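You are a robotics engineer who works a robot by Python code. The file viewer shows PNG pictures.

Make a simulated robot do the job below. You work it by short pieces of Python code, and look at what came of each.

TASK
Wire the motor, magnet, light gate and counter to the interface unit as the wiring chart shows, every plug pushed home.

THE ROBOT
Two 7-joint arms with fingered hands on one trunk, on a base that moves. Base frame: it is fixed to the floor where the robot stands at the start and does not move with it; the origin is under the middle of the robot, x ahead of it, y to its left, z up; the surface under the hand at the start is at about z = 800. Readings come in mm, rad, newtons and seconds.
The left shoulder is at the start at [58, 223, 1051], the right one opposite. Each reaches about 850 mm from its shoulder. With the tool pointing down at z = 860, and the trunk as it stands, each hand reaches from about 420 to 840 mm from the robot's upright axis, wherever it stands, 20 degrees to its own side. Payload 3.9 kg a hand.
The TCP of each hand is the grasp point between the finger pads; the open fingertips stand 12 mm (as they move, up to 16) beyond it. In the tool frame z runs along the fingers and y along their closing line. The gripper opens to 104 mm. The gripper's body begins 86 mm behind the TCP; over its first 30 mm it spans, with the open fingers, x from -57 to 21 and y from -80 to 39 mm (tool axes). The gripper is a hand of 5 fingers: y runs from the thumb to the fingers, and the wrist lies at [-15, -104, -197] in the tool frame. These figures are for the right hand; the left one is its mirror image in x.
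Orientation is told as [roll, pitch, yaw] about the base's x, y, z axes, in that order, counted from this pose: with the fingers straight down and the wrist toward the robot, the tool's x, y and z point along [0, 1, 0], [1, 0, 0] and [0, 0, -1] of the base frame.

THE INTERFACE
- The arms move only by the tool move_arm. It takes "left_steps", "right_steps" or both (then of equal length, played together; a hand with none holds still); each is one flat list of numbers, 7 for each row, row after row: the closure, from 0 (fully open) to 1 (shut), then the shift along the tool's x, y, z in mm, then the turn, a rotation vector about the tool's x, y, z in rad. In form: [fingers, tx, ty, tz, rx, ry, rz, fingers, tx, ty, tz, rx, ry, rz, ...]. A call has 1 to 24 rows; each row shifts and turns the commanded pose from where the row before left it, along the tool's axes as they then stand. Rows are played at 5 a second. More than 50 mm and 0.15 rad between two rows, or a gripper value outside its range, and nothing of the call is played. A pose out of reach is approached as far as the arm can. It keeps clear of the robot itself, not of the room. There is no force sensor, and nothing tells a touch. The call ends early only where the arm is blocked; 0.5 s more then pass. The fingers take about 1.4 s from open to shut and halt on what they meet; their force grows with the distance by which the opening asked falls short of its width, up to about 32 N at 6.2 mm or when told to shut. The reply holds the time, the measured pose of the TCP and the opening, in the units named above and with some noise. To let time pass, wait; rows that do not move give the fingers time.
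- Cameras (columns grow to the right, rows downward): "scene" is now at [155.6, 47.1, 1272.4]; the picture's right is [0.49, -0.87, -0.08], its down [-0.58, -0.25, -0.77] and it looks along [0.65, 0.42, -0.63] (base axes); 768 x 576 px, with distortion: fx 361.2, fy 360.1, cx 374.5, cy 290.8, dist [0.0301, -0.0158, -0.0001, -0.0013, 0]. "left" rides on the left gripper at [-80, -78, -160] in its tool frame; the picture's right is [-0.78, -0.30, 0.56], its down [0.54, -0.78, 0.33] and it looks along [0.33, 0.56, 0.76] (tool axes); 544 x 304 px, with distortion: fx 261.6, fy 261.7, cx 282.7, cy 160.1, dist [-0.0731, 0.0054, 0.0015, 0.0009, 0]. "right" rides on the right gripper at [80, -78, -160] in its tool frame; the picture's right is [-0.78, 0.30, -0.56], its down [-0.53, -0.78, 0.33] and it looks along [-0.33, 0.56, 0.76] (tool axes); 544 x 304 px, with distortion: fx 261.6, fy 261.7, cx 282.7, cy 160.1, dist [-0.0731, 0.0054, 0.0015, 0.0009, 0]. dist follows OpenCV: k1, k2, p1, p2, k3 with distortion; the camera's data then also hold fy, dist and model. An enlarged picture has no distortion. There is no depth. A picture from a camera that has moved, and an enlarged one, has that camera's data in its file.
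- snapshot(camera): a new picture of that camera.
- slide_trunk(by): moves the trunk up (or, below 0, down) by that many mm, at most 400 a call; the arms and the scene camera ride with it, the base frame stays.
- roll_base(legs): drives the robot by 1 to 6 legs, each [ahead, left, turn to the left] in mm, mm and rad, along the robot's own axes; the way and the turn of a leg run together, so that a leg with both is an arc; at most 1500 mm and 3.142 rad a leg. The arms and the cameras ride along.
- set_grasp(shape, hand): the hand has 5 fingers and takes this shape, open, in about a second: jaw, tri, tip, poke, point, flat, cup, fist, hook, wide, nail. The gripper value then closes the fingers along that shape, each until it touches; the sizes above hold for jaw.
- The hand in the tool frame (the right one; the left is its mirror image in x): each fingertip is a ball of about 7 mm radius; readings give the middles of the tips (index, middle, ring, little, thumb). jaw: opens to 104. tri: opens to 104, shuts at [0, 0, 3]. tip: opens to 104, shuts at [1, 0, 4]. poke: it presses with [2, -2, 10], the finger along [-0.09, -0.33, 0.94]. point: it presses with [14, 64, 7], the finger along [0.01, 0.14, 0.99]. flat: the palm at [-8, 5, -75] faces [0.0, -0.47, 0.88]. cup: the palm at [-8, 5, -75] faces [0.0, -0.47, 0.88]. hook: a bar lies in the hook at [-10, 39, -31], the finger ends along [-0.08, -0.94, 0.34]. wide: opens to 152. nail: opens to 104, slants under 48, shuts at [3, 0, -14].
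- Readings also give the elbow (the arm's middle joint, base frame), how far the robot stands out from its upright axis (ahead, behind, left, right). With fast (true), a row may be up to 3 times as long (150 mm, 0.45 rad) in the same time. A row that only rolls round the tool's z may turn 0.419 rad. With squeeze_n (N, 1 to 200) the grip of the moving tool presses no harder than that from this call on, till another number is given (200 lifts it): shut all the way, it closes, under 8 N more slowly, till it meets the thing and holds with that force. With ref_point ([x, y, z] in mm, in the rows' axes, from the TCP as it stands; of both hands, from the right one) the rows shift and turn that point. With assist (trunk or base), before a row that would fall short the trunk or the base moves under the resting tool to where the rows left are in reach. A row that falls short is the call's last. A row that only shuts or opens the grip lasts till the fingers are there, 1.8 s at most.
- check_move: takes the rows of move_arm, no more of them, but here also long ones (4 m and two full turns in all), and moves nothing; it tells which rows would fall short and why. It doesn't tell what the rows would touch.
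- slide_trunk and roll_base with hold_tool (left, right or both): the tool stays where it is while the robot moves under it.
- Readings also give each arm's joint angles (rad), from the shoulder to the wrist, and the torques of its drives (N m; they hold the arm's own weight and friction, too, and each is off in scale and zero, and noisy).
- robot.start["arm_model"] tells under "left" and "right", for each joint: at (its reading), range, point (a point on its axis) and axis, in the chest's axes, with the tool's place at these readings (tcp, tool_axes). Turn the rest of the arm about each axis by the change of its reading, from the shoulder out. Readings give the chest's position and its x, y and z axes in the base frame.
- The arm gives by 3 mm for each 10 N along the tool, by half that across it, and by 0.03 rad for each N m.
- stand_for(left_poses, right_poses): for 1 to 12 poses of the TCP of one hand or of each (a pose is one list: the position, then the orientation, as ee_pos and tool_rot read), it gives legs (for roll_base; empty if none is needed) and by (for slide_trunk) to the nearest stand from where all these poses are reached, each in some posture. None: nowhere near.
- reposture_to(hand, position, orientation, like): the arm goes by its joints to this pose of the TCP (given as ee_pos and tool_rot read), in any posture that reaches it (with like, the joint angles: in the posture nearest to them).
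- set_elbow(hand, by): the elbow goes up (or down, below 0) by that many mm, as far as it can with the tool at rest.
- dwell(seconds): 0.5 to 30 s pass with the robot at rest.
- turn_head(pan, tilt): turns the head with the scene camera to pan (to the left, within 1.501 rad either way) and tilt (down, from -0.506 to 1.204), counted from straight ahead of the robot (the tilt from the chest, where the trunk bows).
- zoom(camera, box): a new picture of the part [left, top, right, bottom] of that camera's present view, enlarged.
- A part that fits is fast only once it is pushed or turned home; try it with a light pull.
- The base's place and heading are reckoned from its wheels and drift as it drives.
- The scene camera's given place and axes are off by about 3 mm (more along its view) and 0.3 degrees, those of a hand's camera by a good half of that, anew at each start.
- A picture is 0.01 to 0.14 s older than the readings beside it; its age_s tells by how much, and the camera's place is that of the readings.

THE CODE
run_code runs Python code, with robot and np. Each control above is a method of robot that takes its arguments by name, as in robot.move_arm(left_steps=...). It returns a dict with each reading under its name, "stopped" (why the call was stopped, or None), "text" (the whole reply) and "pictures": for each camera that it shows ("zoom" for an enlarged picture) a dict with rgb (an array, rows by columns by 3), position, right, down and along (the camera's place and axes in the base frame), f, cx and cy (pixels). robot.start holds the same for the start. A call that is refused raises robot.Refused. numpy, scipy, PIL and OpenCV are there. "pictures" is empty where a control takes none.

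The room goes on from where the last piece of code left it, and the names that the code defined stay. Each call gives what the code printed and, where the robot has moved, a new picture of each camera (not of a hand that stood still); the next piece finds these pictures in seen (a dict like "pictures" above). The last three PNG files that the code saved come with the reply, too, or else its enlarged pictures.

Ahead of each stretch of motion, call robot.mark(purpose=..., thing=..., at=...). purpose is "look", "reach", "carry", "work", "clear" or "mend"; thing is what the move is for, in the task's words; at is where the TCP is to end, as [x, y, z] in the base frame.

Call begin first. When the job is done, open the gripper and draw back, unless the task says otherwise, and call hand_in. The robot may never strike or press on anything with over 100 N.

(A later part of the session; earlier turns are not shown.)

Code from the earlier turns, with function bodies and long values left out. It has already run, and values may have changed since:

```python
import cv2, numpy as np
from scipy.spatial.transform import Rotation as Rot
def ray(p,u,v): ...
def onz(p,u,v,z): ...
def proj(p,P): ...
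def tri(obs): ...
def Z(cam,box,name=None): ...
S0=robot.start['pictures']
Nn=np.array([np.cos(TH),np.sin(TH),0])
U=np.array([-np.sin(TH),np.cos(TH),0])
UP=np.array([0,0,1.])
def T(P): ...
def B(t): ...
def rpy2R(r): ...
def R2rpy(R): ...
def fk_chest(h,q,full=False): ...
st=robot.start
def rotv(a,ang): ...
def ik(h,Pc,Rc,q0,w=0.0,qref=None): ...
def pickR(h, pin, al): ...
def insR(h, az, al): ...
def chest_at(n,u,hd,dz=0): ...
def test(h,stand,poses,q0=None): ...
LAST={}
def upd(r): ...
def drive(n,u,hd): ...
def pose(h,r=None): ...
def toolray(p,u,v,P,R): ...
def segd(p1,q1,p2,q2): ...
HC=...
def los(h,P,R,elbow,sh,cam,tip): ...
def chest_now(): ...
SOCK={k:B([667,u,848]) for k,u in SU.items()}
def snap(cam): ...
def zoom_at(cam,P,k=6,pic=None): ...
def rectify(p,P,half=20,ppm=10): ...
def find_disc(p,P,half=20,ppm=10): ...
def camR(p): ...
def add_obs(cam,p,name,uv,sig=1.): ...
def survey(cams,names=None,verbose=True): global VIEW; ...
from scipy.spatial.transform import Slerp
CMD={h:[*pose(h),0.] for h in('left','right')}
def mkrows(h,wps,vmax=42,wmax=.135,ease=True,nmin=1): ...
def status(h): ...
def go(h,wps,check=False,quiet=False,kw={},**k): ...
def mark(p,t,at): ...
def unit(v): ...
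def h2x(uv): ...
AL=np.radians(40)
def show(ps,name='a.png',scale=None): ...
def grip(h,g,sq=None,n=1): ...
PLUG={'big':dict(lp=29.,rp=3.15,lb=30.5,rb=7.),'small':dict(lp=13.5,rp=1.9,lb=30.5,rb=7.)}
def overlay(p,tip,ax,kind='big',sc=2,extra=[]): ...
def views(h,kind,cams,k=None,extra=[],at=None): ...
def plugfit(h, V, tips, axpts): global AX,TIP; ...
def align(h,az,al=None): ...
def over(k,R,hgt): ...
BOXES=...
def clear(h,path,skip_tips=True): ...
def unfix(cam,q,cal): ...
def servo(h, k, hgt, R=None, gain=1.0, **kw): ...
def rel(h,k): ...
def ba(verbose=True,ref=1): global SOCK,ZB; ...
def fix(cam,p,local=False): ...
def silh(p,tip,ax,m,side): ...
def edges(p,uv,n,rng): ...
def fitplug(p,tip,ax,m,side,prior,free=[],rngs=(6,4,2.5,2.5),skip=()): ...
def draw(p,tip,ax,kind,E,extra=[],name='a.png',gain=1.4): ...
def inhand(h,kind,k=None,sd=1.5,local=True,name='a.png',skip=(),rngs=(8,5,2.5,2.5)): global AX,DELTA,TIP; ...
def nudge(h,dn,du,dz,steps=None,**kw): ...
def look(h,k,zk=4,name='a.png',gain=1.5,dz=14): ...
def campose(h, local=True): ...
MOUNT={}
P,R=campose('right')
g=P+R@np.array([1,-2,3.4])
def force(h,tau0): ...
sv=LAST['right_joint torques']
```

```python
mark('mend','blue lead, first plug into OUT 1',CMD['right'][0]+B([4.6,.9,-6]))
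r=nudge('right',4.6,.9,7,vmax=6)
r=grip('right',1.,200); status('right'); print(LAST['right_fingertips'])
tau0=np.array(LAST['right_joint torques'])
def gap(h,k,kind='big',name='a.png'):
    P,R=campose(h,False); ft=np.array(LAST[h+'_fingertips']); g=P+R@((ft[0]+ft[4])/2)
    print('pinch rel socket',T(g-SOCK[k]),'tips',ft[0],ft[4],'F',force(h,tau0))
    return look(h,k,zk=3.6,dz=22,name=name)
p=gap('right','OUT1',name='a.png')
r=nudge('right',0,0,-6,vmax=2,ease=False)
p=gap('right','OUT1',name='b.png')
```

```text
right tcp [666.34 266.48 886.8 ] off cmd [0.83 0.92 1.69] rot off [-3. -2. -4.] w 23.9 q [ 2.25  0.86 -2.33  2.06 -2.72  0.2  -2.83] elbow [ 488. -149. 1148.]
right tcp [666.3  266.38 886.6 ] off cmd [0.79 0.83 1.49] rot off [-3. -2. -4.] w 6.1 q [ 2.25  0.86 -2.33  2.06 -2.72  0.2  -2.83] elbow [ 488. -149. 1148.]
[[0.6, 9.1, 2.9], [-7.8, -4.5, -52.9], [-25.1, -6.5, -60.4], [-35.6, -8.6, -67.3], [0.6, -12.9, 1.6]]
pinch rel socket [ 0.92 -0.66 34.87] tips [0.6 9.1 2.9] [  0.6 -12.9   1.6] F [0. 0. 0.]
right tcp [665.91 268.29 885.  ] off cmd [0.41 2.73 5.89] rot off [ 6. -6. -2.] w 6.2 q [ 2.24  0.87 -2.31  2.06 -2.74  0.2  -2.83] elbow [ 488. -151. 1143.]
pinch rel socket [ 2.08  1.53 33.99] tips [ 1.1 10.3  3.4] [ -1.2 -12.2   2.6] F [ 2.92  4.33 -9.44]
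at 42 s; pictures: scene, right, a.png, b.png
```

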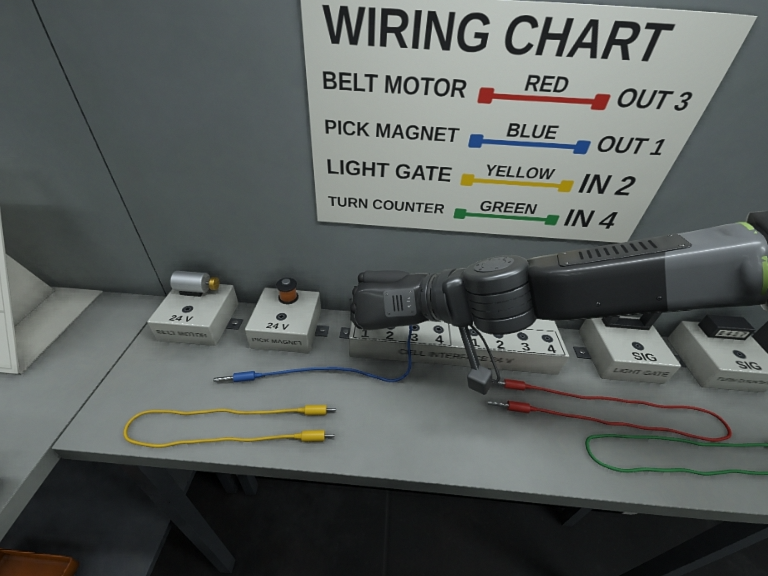

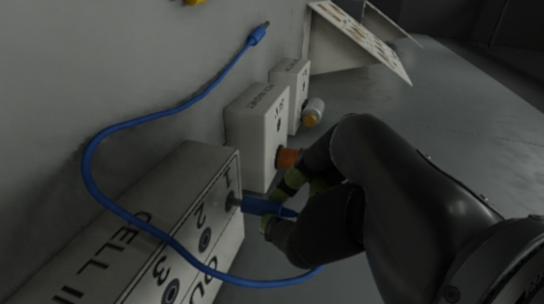

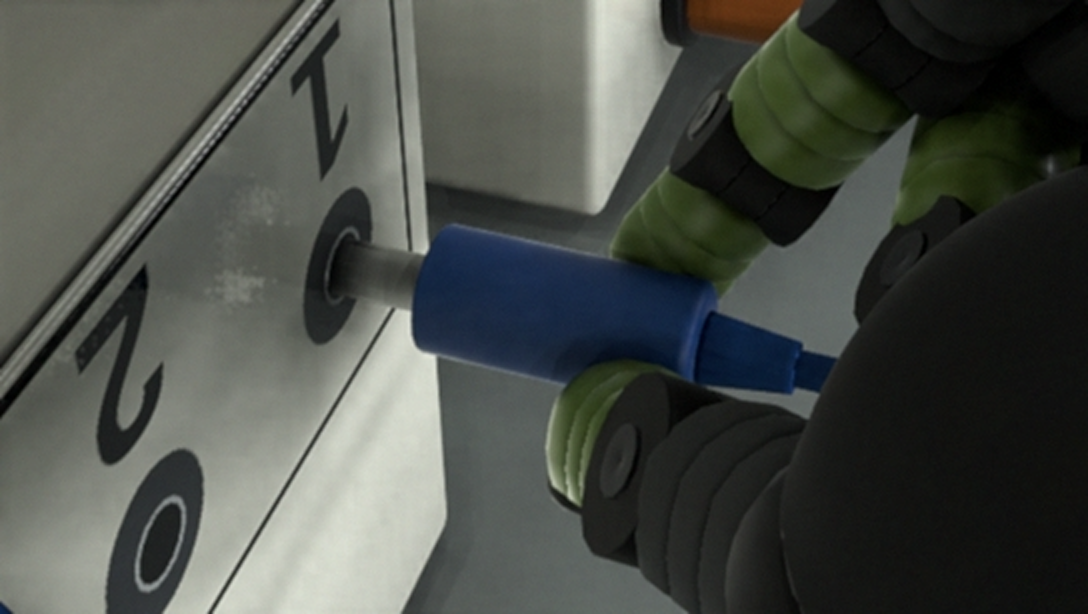

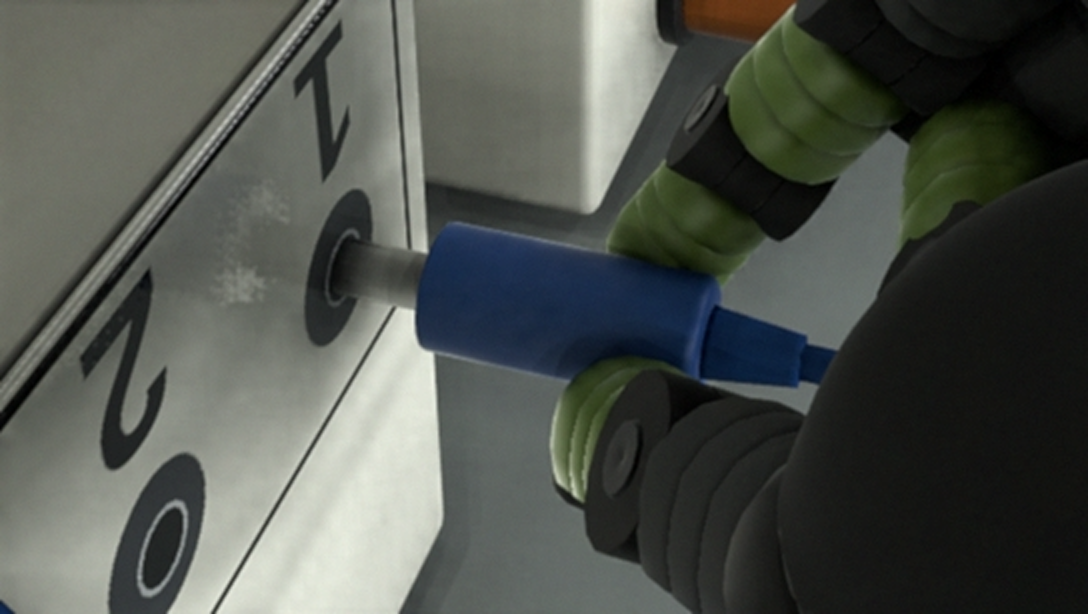

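```python
r=nudge('right',-2.0,-4.2,-4,vmax=2,ease=False)
p=gap('right','OUT1',name='a.png')
```

```text
right tcp [664.08 264.5  883.4 ] off cmd [0.58 3.15 8.29] rot off [ 11. -10.  -3.] w 6.6 q [ 2.22  0.89 -2.3   2.07 -2.75  0.21 -2.84] elbow [ 489. -153. 1140.]
pinch rel socket [-1.21 -1.14 33.02] tips [ 1.1 10.3  3.4] [ -1.5 -11.1   1.1] F [ -3.26  -3.6  -13.43]
at 43 s; pictures: scene, a.png
```

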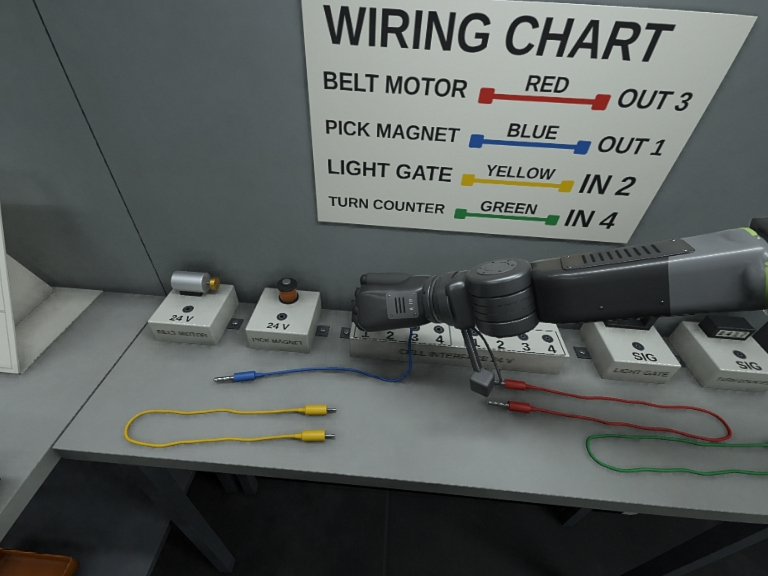

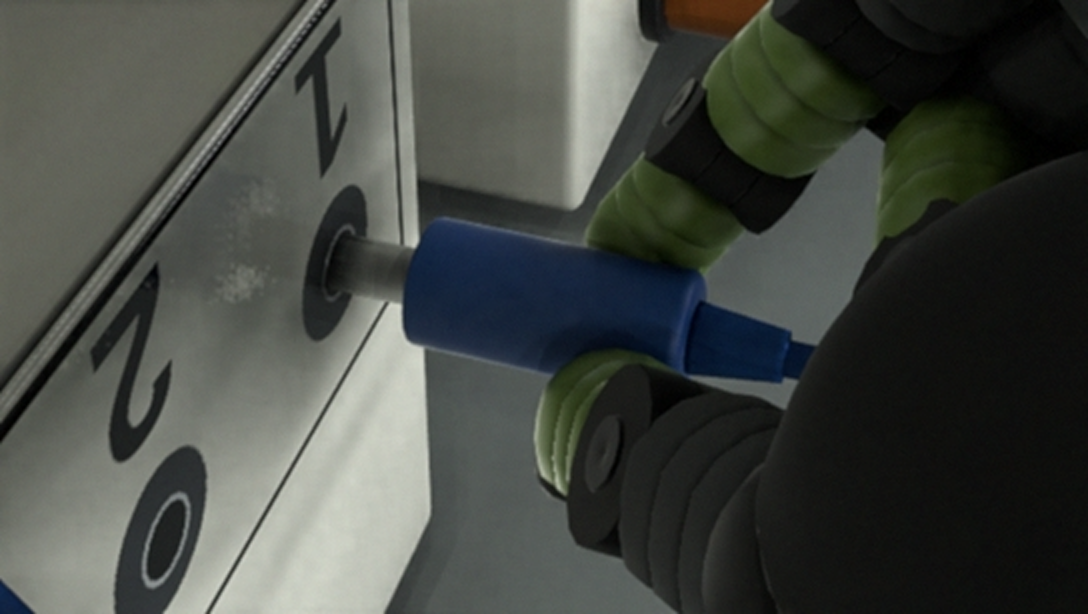

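```python
r=nudge('right',.9,1.2,-3.5,vmax=2,ease=False)
p=gap('right','OUT1',name='a.png')
```

```text
right tcp [664.78 265.62 880.1 ] off cmd [0.37 3.07 8.49] rot off [ 7. -6. -0.] w 6.6 q [ 2.21  0.89 -2.3   2.06 -2.76  0.21 -2.84] elbow [ 487. -156. 1136.]
pinch rel socket [ 0.26 -0.52 29.24] tips [ 1.1 10.3  3.4] [ -1.  -10.8   1.7] F [  0.5   -0.63 -11.36]
at 44 s; pictures: scene, right, a.png
```

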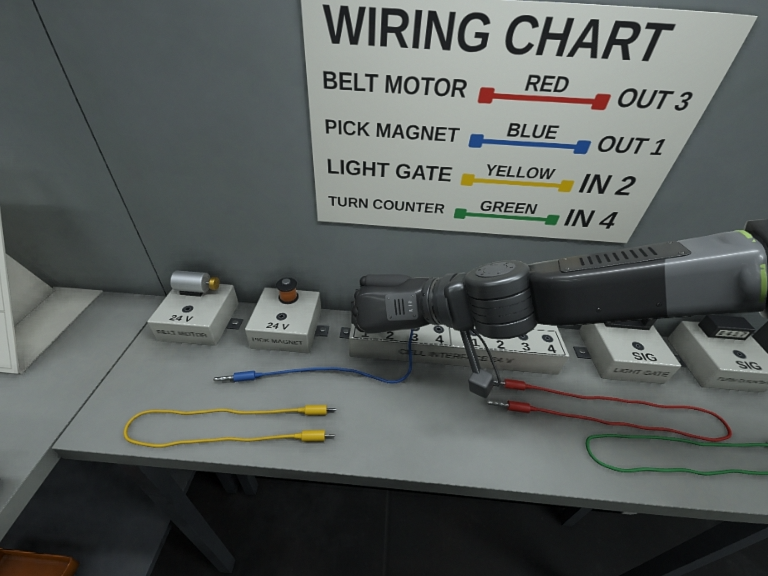

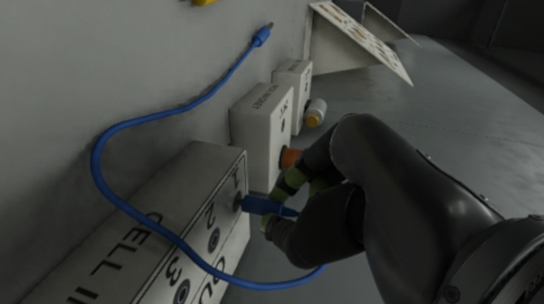

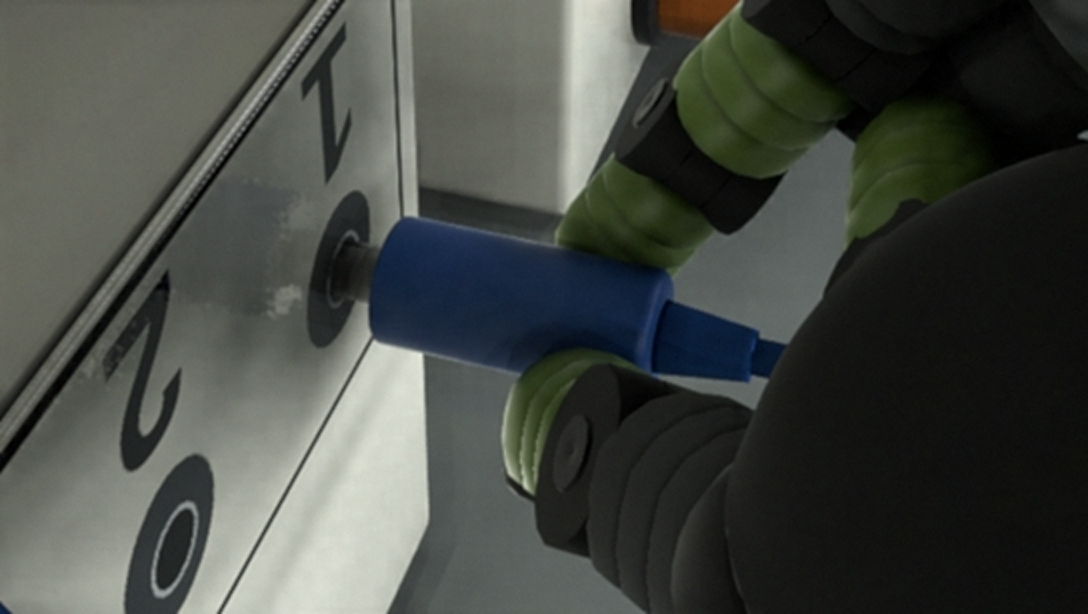

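```python
mark('work','blue lead, first plug into OUT 1',CMD['right'][0]-UP*2)
r=nudge('right',-.4,-.4,-9,vmax=2,ease=False)
p=gap('right','OUT1',name='a.png')
```

```text
right tcp [664.9  265.13 873.  ] off cmd [ 0.89  2.98 10.39] rot off [ 13. -10.   0.] w 6.6 q [ 2.16  0.9  -2.27  2.06 -2.79  0.21 -2.84] elbow [ 489. -152. 1127.]
pinch rel socket [ 0.5   1.   22.36] tips [ 0.8 11.1  3.6] [ -1.4 -10.7   1.6] F [ -1.43  -1.34 -17.07]
at 45 s; pictures: scene, right, a.png
```

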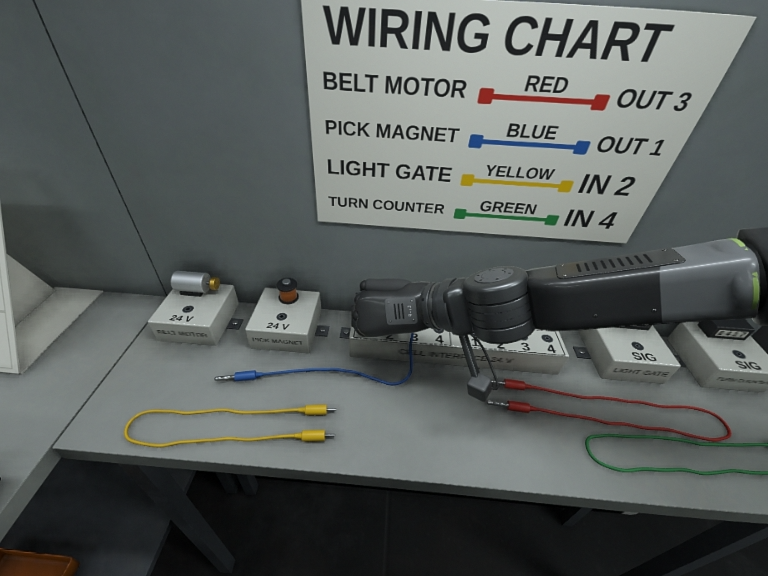

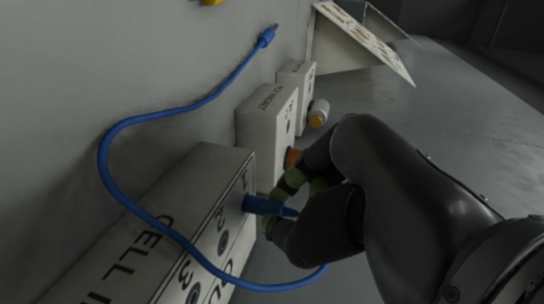

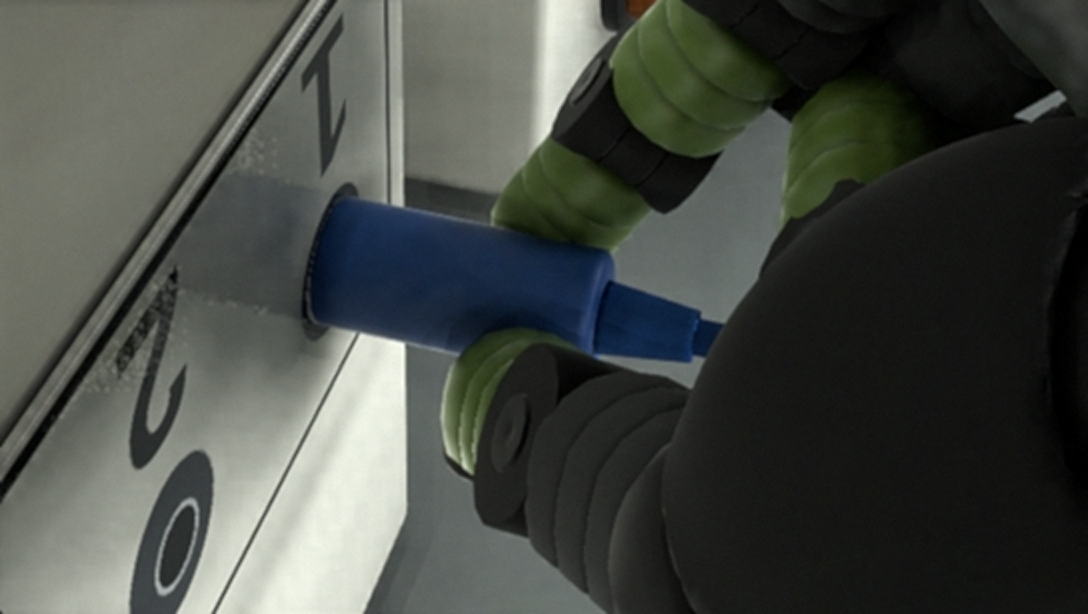

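```python
r=nudge('right',1.4,3.4,11.5,vmax=4,ease=False)
p=gap('right','OUT1',name='a.png')
```

```text
right tcp [665.82 264.74 875.9 ] off cmd [ 0.41 -0.81  1.79] rot off [-1. -2. -3.] w 6.6 q [ 2.2   0.88 -2.3   2.06 -2.75  0.21 -2.84] elbow [ 487. -151. 1136.]
pinch rel socket [ 0.24  0.09 21.9 ] tips [ 1.3 10.6  3.3] [  1.6 -11.1   2.4] F [ 0.92  2.1  -1.65]
at 46 s; pictures: scene, a.png
```

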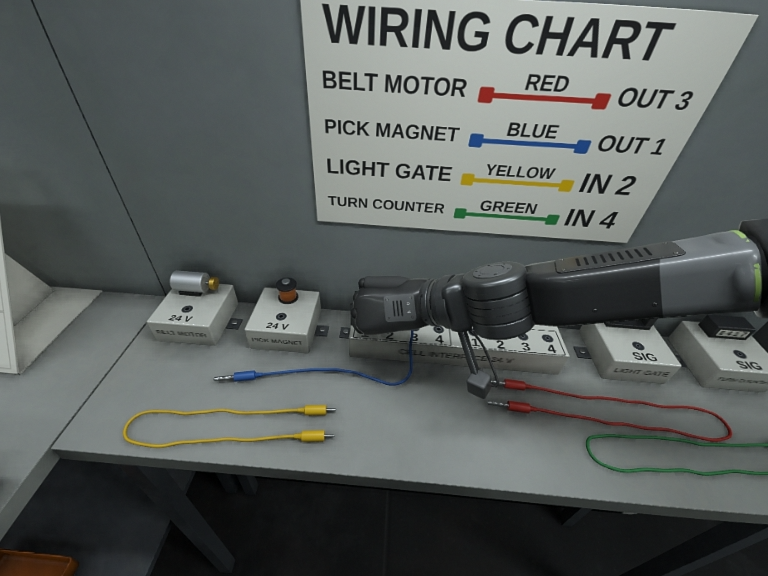

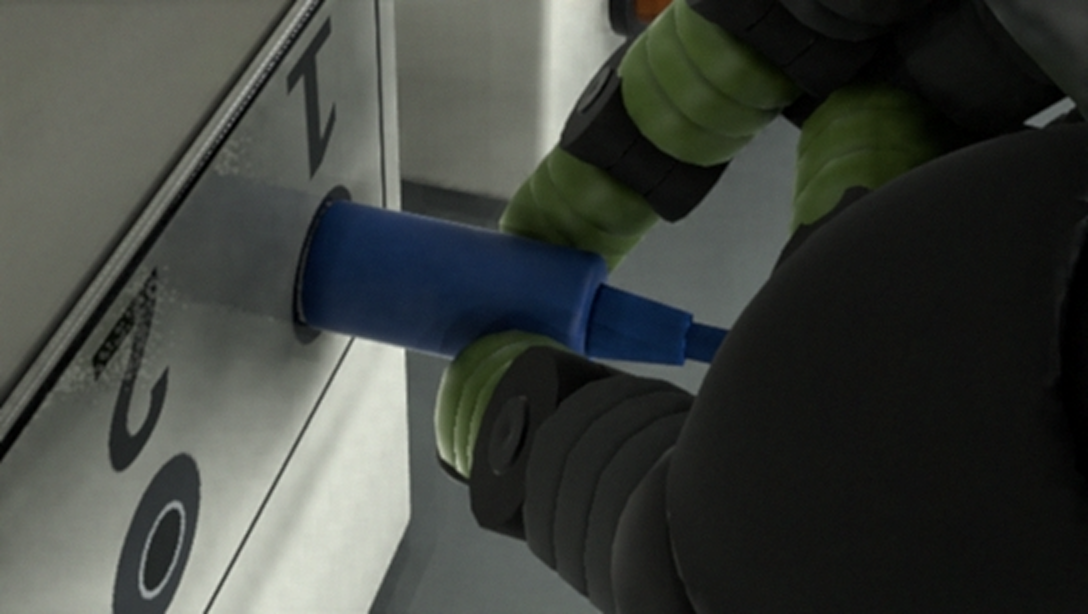

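```python
r=nudge('right',0,.5,4,vmax=2,ease=False)
p=gap('right','OUT1',name='a.png')
sb=snap('scene'); zb2=Z('scene',[200,330,328,426])
show([zb2],'b.png')
```

```text
right tcp [665.98 264.35 876.3 ] off cmd [ 0.57 -1.7  -1.81] rot off [-5.  1. -2.] w 6.1 q [ 2.22  0.87 -2.31  2.06 -2.74  0.2  -2.84] elbow [ 488. -149. 1139.]
pinch rel socket [ 0.86  0.41 23.87] tips [ 1.3 10.6  3.3] [  2.1 -10.7   1.8] F [0.37 0.91 7.1 ]
at 47 s; pictures: scene, a.png, b.png
```

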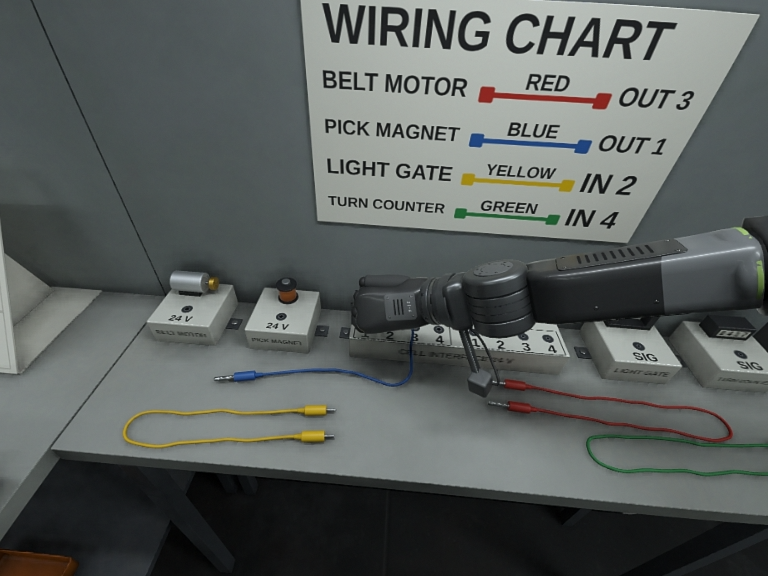

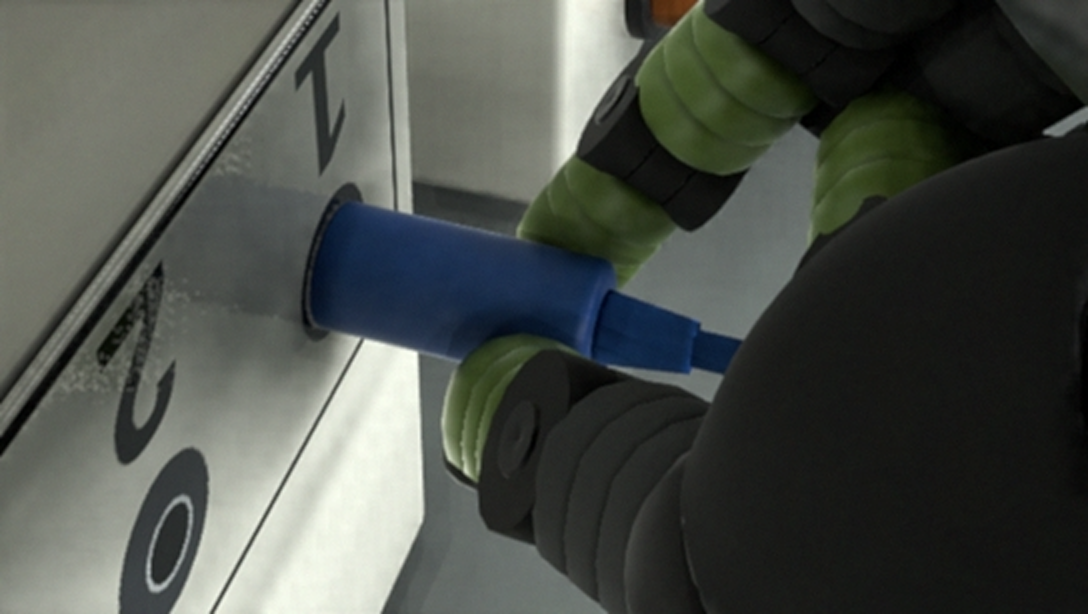

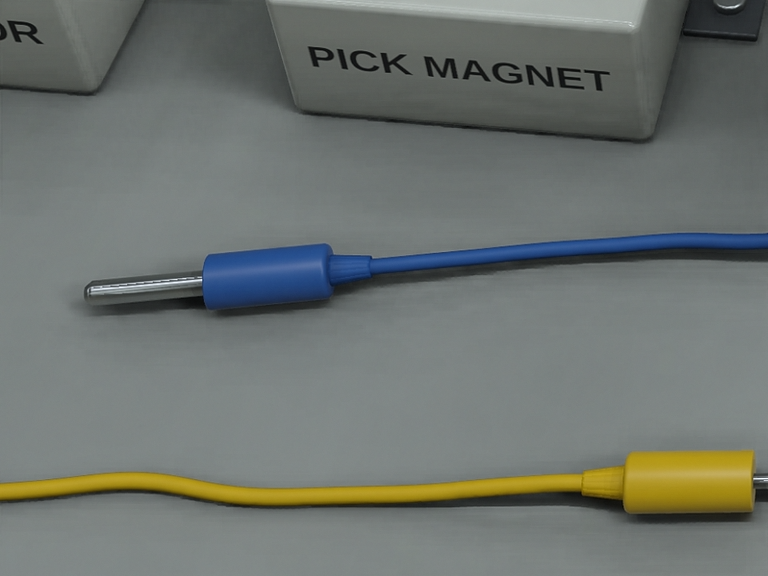

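```python
from scipy.optimize import nnls
def jac(h,q=None):
    C,CA=chest_now(); Pp,Rr,pts,axs=fk_chest(h,LAST[h+'_joint angles'] if q is None else q,True)
    return np.cross(axs,Pp-pts)@CA.T,axs@CA.T
Jv,Jw=jac('right',[2.21,0.89,-2.3,2.06,-2.76,0.21,-2.84])
D=[((-1.4,-1.3,-17),(0.1,2.1,8.9),(16,-8,4)),((2.9,4.3,-9.4),(-.4,1.9,4.4),(9,-4,2)),((-3.3,-3.6,-13.4),(-.2,2.3,6.8),(14,-8,1)),((.5,-.6,-11.4),(-.4,2.2,7.),(10,-4,4)),((.4,.9,7.1),(-.2,-2.5,-3.3),(-2,3,2))]
A=[];b=[]
for F,dp,dr in D:
    tau=-Jv@B(F)/1000
    A+=[(Jv.T*tau),(Jw.T*tau)*1000/3]; b+=[B(dp),np.array(dr)/3]
A=np.vstack(A);b=np.concatenate(b); c0=np.array([1,1,2,2,5,5,5])*1e-3
Wr=np.diag(1/c0)*.7
COMP=nnls(np.vstack([A,Wr]),np.r_[b,Wr@c0])[0]; print(1/COMP, np.abs(A@COMP-b).round(1))
def give(h,q=None):
    Jv,Jw=jac(h,q); return T(Jv.T@(COMP*(Jv@UP)/1000))   # mm per N of upward reaction
print(give('right'))
pb=fix('scene',zb2)
def lying(p,tipuv,rearuv,kind,z=809.4,side=None,name='b.png',sc=1,free=[]):
    t0=onz(p,*tipuv,z); e0=onz(p,*rearuv,z)
    t,a,m,info,E=fitplug(p,t0,unit(t0-e0),PLUG[kind],Nn,lambda t,a:[(t[2]-z)/.02,a[2]*1000],free=free)
    print('tip',T(t),'dir',T(a),info,m if free else ''); draw(p,t,a,kind,E,name=name,gain=1.1); return (t,a,m) if free else (t,a)
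tb2,pin=lying(pb,(86,294),(372,266),'big')
```

```text
code43:14: RuntimeWarning: divide by zero encountered in divide
  COMP=nnls(np.vstack([A,Wr]),np.r_[b,Wr@c0])[0]; print(1/COMP, np.abs(A@COMP-b).round(1))
[1065.22 3654.4   783.15     inf     inf  145.08 1747.15] [0.7 1.5 0.3 0.3 0.1 0.1 1.2 0.3 0.8 0.9 0.2 0.2 1.1 1.  0.6 0.3 0.4 0.9 0.8 0.5 1.4 0.1 0.1 0.1 0.6 0.9 0.3 1.5 0.  1.5]
[0.07 0.19 0.48]
tip [565.72 483.93 809.4 ] dir [-0.21  0.98  0.  ] {0: (16, -0.21), 1: (10, -0.35), 2: (4, -0.11), 3: (5, -0.13), 4: (7, -0.05), 5: (4, -0.3)}
at 47 s; pictures: b.png
```

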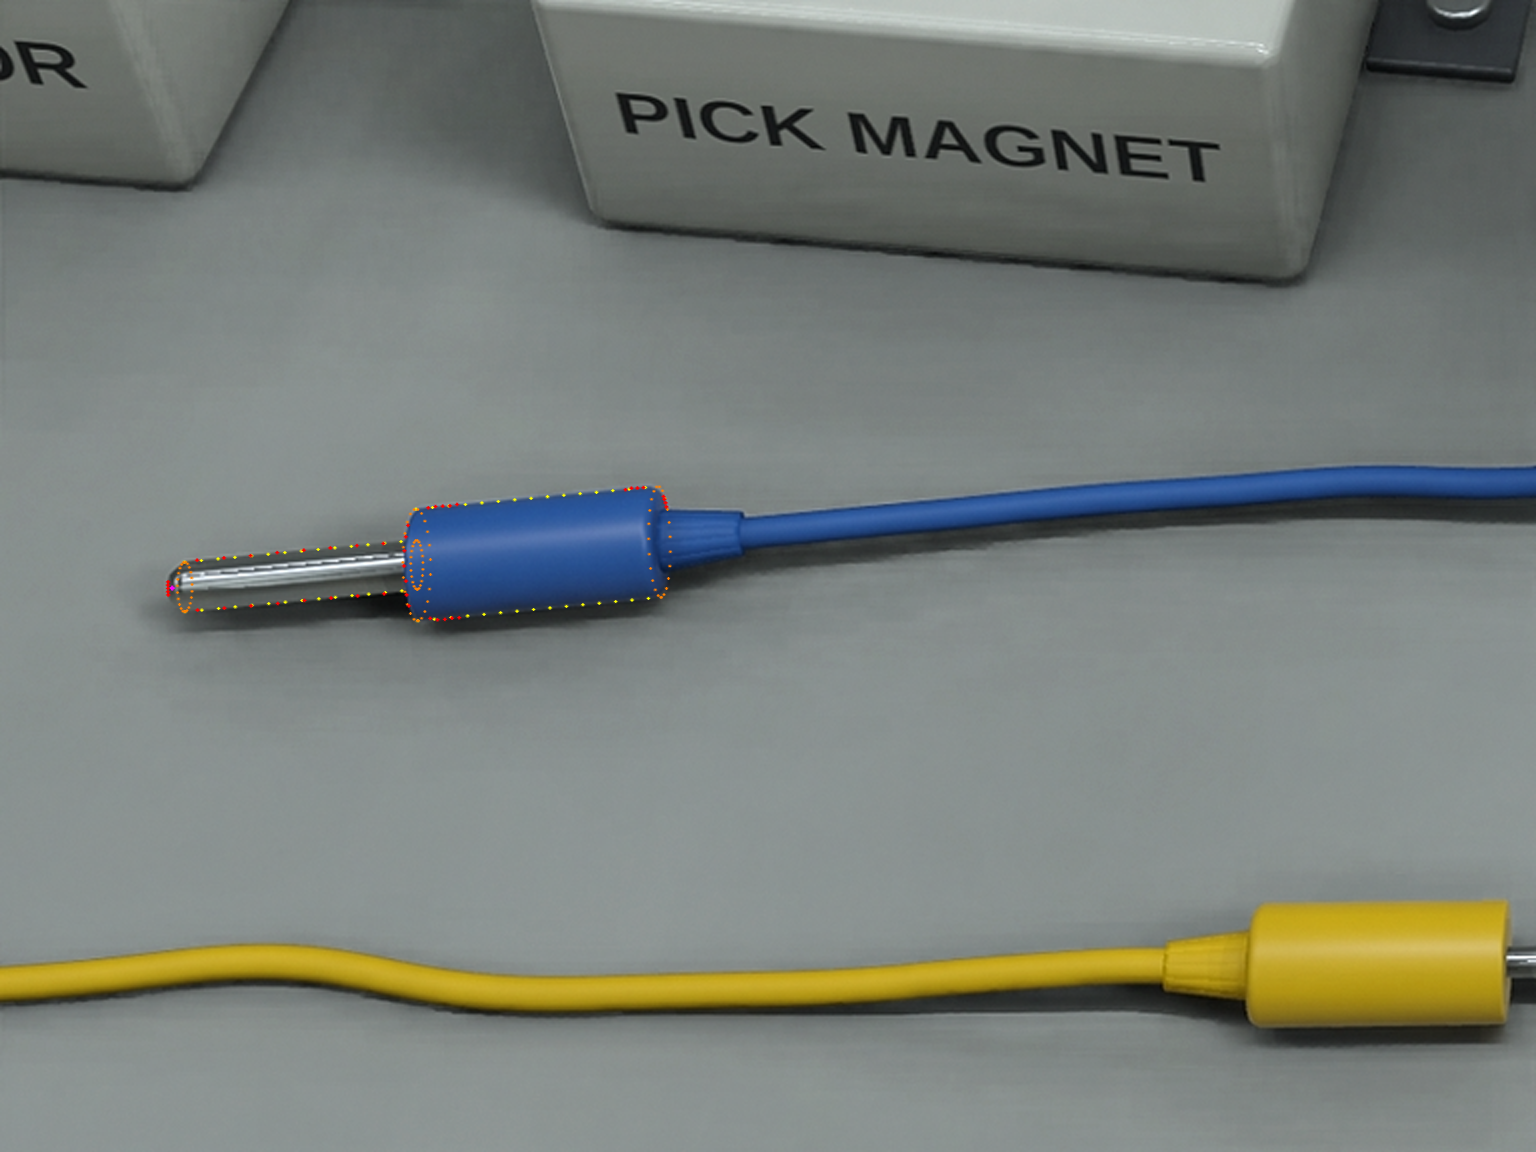

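```python
COMP=1/np.array([1200,2000,850,2000,200,150,200.]); print(give('right'))
G=np.array([.7,-1.,3.3])
cen=tb2-pin*49.5; pin_h=rotv(UP,-.07)@pin; print(T(cen),T(pin_h))
Rp=pickR('right',pin_h,AL); tgt=cen-Rp@G
print('clear at pick',[ (i,round(min(np.linalg.norm(np.maximum(0,np.maximum(np.array(b[0::2])-T(tgt+Rp@np.array(q)),T(tgt+Rp@np.array(q))-np.array(b[1::2])))) for b in BOXES[1:] for q in c[:2])-c[2],1)) for i,c in enumerate(HC)])
def fdir(az): return np.cos(az)*Nn+np.sin(az)*U
P0,R0_,_=CMD['right']; sl=Slerp([0,1],Rot.from_matrix([R0_,Rp]))
back=P0-fdir(.35)*45+UP*12
wp=[(back,R0_,.74),(B([585,300,900]),sl(.4).as_matrix(),.74),(tgt+UP*50,sl(.97).as_matrix(),.76),(tgt+UP*8,Rp,.76)]
mark('clear','blue lead, first plug',back)
r=go('right',[(P0-UP*3,R0_,1.)],quiet=True); r=grip('right',.74)
rows,path=mkrows('right',wp,vmax=32,wmax=.13); print(len(rows),clear('right',path[:-2]))
go('right',wp,check=True,vmax=32,wmax=.13)
```

```text
[0.1  0.17 0.46]
[576.25 435.56 809.4 ] [-0.14  0.99  0.  ]
clear at pick [(0, np.float64(58.5)), (1, np.float64(64.3)), (2, np.float64(66.7)), (3, np.float64(19.6)), (4, np.float64(4.8)), (5, np.float64(3.8)), (6, np.float64(24.2)), (7, np.float64(3.7)), (8, np.float64(-0.3)), (9, np.float64(69.7)), (10, np.float64(162.4)), (11, np.float64(135.7))]
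21 (16.3, 18, 7, (630, 733, 353, 455, 0, 848.6))
21 rows
every row is in reach
right fingertips at the last pose, as now bent (base frame): [[379.0, 638.0, 817.0], [379.0, 590.0, 851.0], [385.0, 574.0, 847.0], [391.0, 562.0, 845.0], [342.0, 616.0, 818.0]]
at 49 s; pictures: scene, right
```

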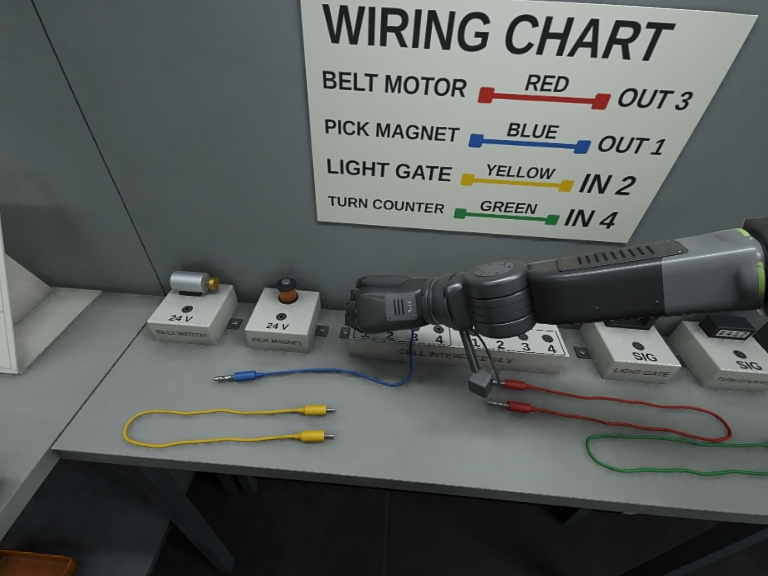

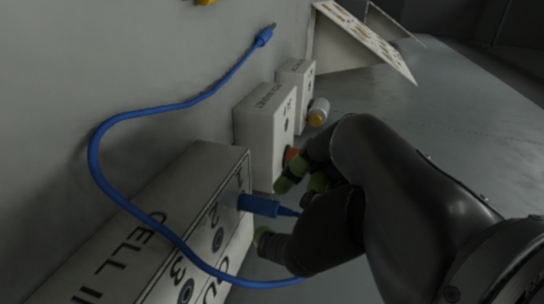

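```python
pin_h=rotv(UP,-.1)@pin; Rp=pickR('right',pin_h,AL); tgt=cen-Rp@G
sl=Slerp([0,1],Rot.from_matrix([R0_,Rp]))
wp=[(back,R0_,.74),(B([580,300,900]),sl(.4).as_matrix(),.74),(tgt+UP*50,sl(.97).as_matrix(),.76),(tgt+UP*8,Rp,.76)]
mark('reach','blue lead, second plug',tgt)
r=go('right',wp,vmax=32,wmax=.13)
def prepick(h,t,a,kind,back=49.5,name='a.png'):
    P,R=campose(h,False); p=fix(h,zoom_at(h,t-a*(32 if kind=='big' else 24),k=3.4))
    t2,a2,m,info,E=fitplug(p,t,a,PLUG[kind],R[:,1],lambda t,a:[(t[2]-809.4)/.3,a[2]*300],rngs=(10,6,2.5,2.5))
    ft=np.array(LAST[h+'_fingertips']); g=P+R@(G*[1 if h=='right' else -1,1,1])
    print('plug tip',T(t2),'dir',T(a2),info); d=t2-a2*back-g; print('grasp point - pinch',T(d)); draw(p,t2,a2,kind,E,name=name,gain=1.2); return t2,a2,d
survey(['right'],['MAG','MOT','OUT2','OUT3'],verbose=False)
tb2,pin,d=prepick('right',tb2,pin,'big')
```

```text
right tcp [577.69 434.14 819.  ] off cmd [ 0.14  1.11 -0.48] rot off [-2. -0. -4.] w 23.4 q [ 1.47  0.46 -1.56  1.96 -2.66  1.11 -1.  ] elbow [540. -17. 971.]
plug tip [565.79 483.71 809.25] dir [-0.21  0.98 -0.  ] {0: (16, -0.15), 1: (10, -0.11), 2: (4, 0.05), 3: (5, 0.14), 4: (7, -0.11), 5: (4, 0.11)}
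grasp point - pinch [ 0.09 -0.34 -7.53]
at 54 s; pictures: scene, right, a.png
```

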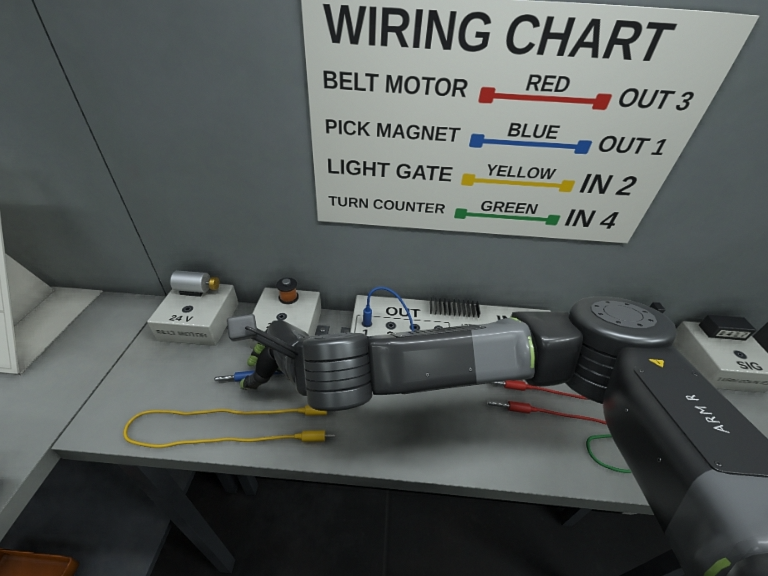

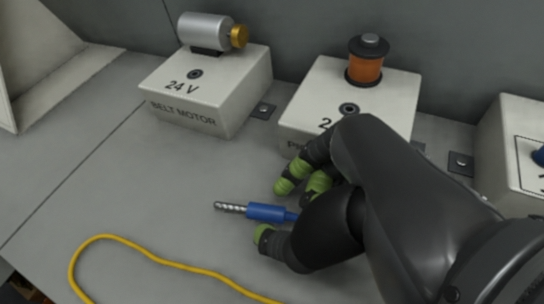

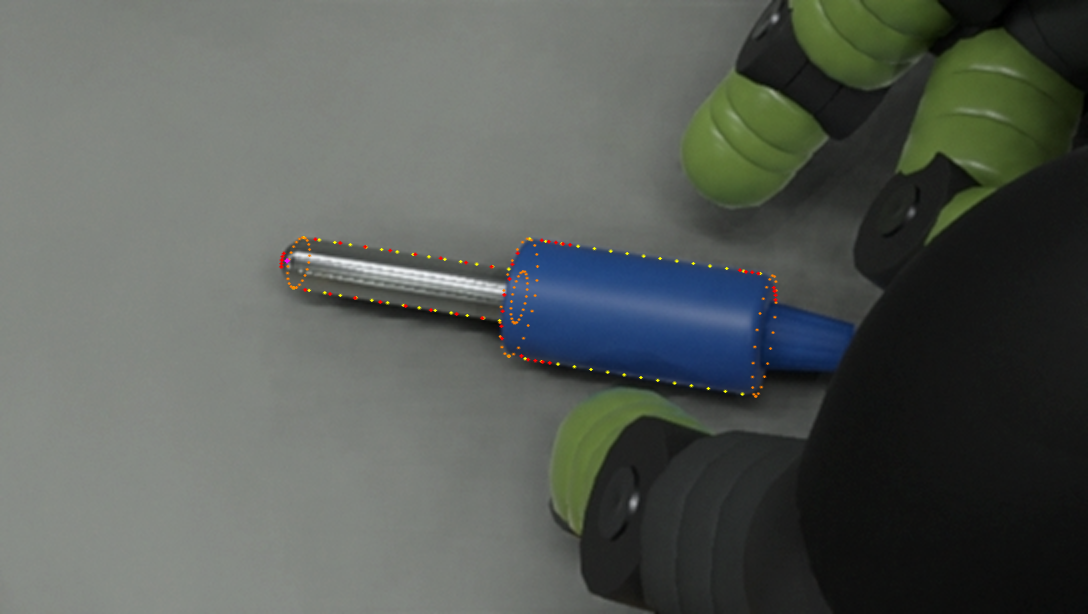

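```python
tau0=np.array(LAST['right_joint torques'])
r=nudge('right',0,-.6,-10.5,vmax=5,ease=False)
print('F',force('right',tau0)); P,R=campose('right',False); print(T(P+R@G))
r=grip('right',1.,7); r=grip('right',1.,200); status('right'); print(LAST['right_fingertips'])
P,R=campose('right',False); print(T(P+R@G))
pose_reading=pose
def pose(h,r=None):
    return pose_reading(h,r) if r is not None else campose(h,False)
TIP=R.T@(tb2-P); AX=R.T@pin
inhand('right','big',sd=4)
```

```text
right tcp [577.64 432.75 812.1 ] off cmd [0.09 0.32 3.12] rot off [-2. -2. -2.] w 23.5 q [ 1.46  0.46 -1.57  1.95 -2.68  1.1  -0.99] elbow [536. -14. 967.]
F [-0.29  0.04 -3.47]
[576.8  435.96 809.48]
right tcp [577.23 432.82 811.8 ] off cmd [-0.32  0.38  2.82] rot off [-0. -0. -2.] w 6.0 q [ 1.46  0.46 -1.57  1.95 -2.68  1.1  -0.99] elbow [536. -14. 967.]
[[1.0, 7.9, 3.5], [-9.3, -4.0, -53.2], [-25.1, -7.0, -60.7], [-35.2, -7.0, -67.4], [0.0, -11.8, 2.4]]
[576.4  436.06 809.14]
TIP [37.1  -6.25 34.23] slant 40.1 side -3.4 tip to pinch 48.3 axis off pinch [-0.31 -1.41  0.23] {0: (16, -0.37), 1: (10, 0.06), 2: (4, -0.1), 3: (5, 0.03), 4: (7, -0.17), 5: (4, -0.13)}
at 56 s; pictures: scene, right, a.png
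```

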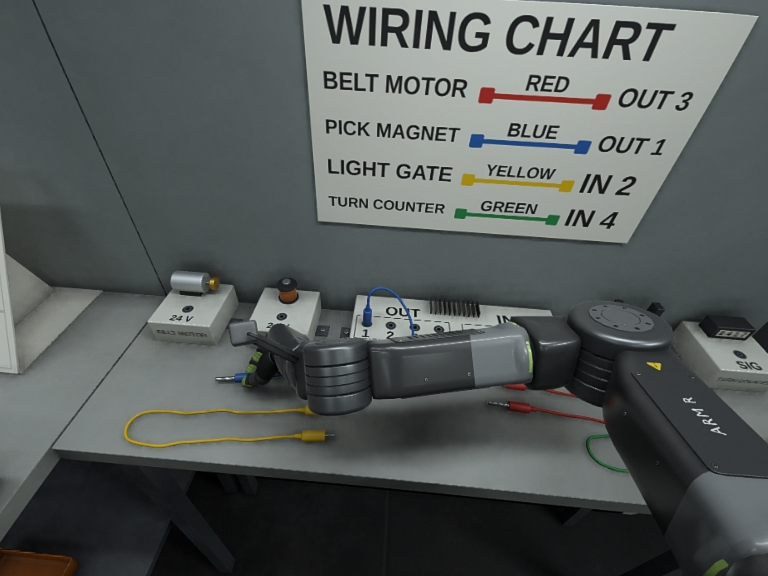

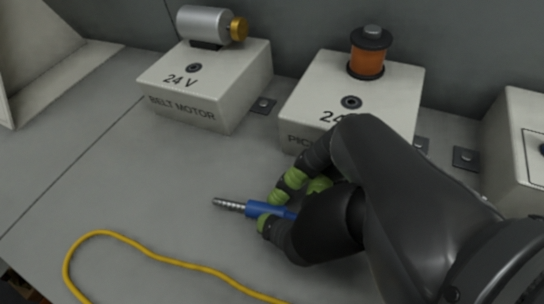

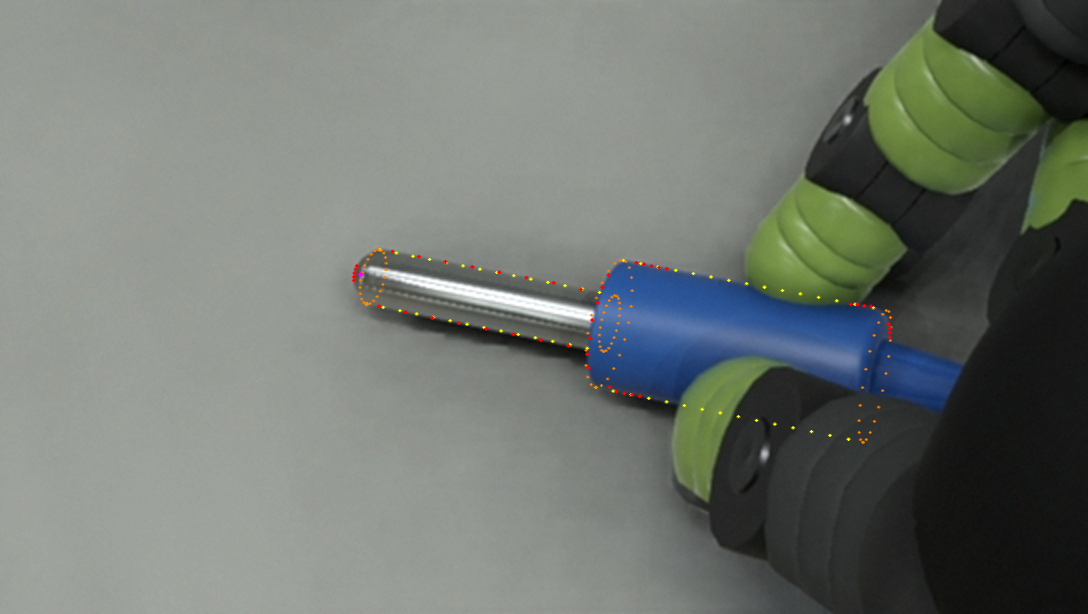

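```python
def tipclear(path):
    best=(1e9,)
    for j,(P,R,g) in enumerate(path):
        t=T(P+R@TIP)
        for b in BOXES:
            d=np.linalg.norm(np.maximum(0,np.maximum(np.array(b[0::2])-t,t-np.array(b[1::2]))))
            if d<best[0]: best=(round(float(d),1),j,b)
    return best
Ri=align('right',.3); Pt=over('MAG',Ri,9)
P0,R1,_=CMD['right']; sl=Slerp([0,1],Rot.from_matrix([R1,Ri]))
wp=[(P0+UP*35-Nn*3,R1,1.),(B([590,425,900]),sl(.35).as_matrix(),1.),(B([630,410,925]),sl(.8).as_matrix(),1.),(Pt+UP*10,Ri,1.),(Pt,Ri,1.)]
rows,path=mkrows('right',wp,vmax=18,wmax=.13)
print(len(rows),clear('right',path[3:]),tipclear(path[2:-3]))
rc=robot.check_move(right_steps=[float(x) for x in rows[:24].ravel()]); print(rc['text'][:200])
if 'every row is in reach' in rc['text'] and clear('right',path[3:])[0]>3:
    mark('carry','blue lead, second plug to the magnet',Pt)
    r=go('right',wp,vmax=18,wmax=.13)
    survey(['right'],['MAG','MOT','OUT2','OUT3'],verbose=False); ba(False)
    inhand('right','big','MAG',sd=3,rngs=(14,8,4,2.5,2.5))
```

```text
21 (20.1, 17, 0, (695, 730, 385, 425, 0, 892)) (24.6, 15, (630, 733, 353, 455, 0, 848.6))
every row is in reach
right fingertips at the last pose, as now bent (base frame): [[449.0, 644.0, 906.0], [430.0, 608.0, 950.0], [436.0, 607.0, 967.0], [439.0, 608.0, 979.0], [461.0, 627.0, 906.0]]
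right tcp [663.88 407.5  907.65] off cmd [-0.27 -0.04 -0.84] rot off [-4.  1. -1.] w 0.0 q [ 2.15  0.45 -2.13  1.83 -2.58  0.38 -2.7 ] elbow [ 530.  -20. 1163.]
(10, 'right') 2 off [-0.09 -0.51  0.24  0.85  0.07  0.34] maxres 0.02
(11, 'right') 2 off [ 0.2  -0.53  0.03  0.77  0.98  0.64] maxres 0.02
TIP [ 44.44 -11.48  19.66] slant 23.2 side -8.4 tip to pinch 51.9 axis off pinch [-2.1  -0.9   4.56] {2: (3, 1.67), 3: (4, 2.01), 5: (3, 0.6)}
tip-socket (local) [-14.57  -9.31  11.91] lean [-14.34  -9.87] delta [-0.51  0.58  0.23]
at 61 s; pictures: scene, right, a.png
```

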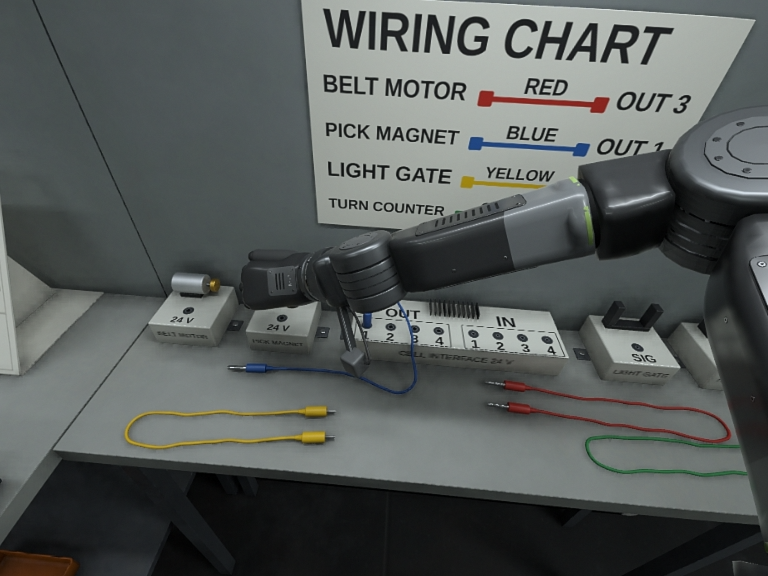

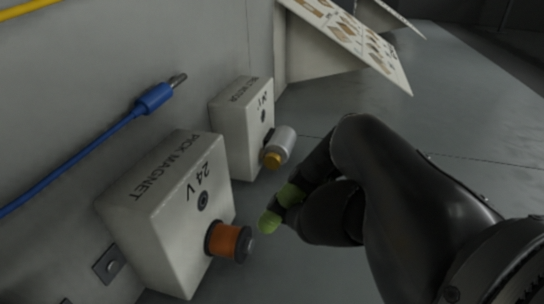

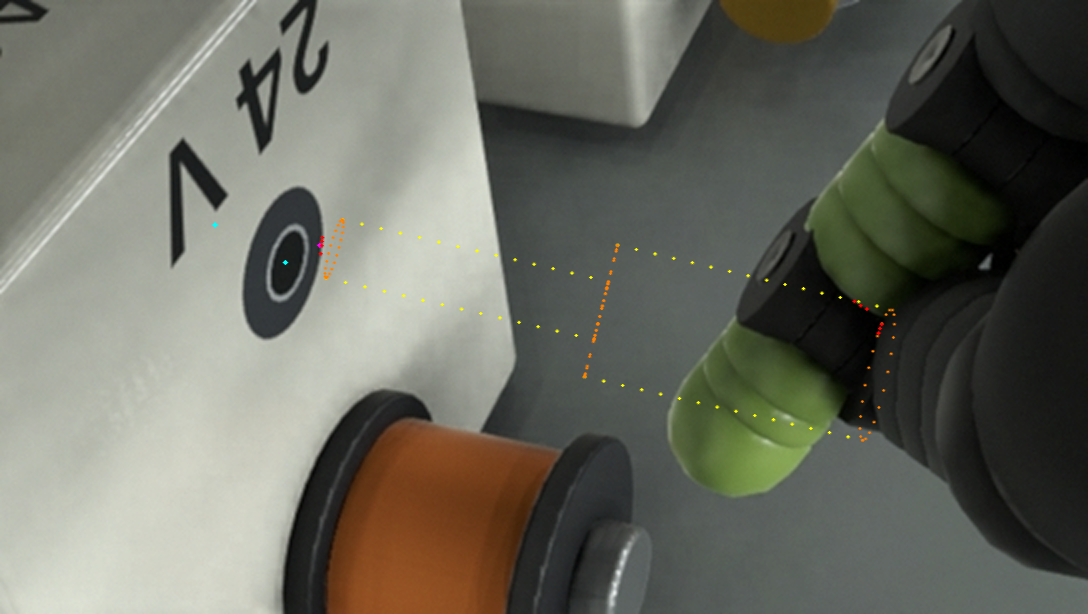

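```python
print(LAST['right_fingertips'])
pb=fix('scene',Z('scene',[200,320,328,416]))
show([pb],'a.png')
pr=fix('right',Z('right',[80,50,230,135]),True); show([pr],'b.png')
```

```text
[[5.8, -17.8, -6.1], [-8.6, -0.3, -53.0], [-25.2, -5.9, -62.1], [-37.3, -7.5, -67.5], [-7.0, 11.8, -4.2]]
at 61 s; pictures: a.png, b.png
```

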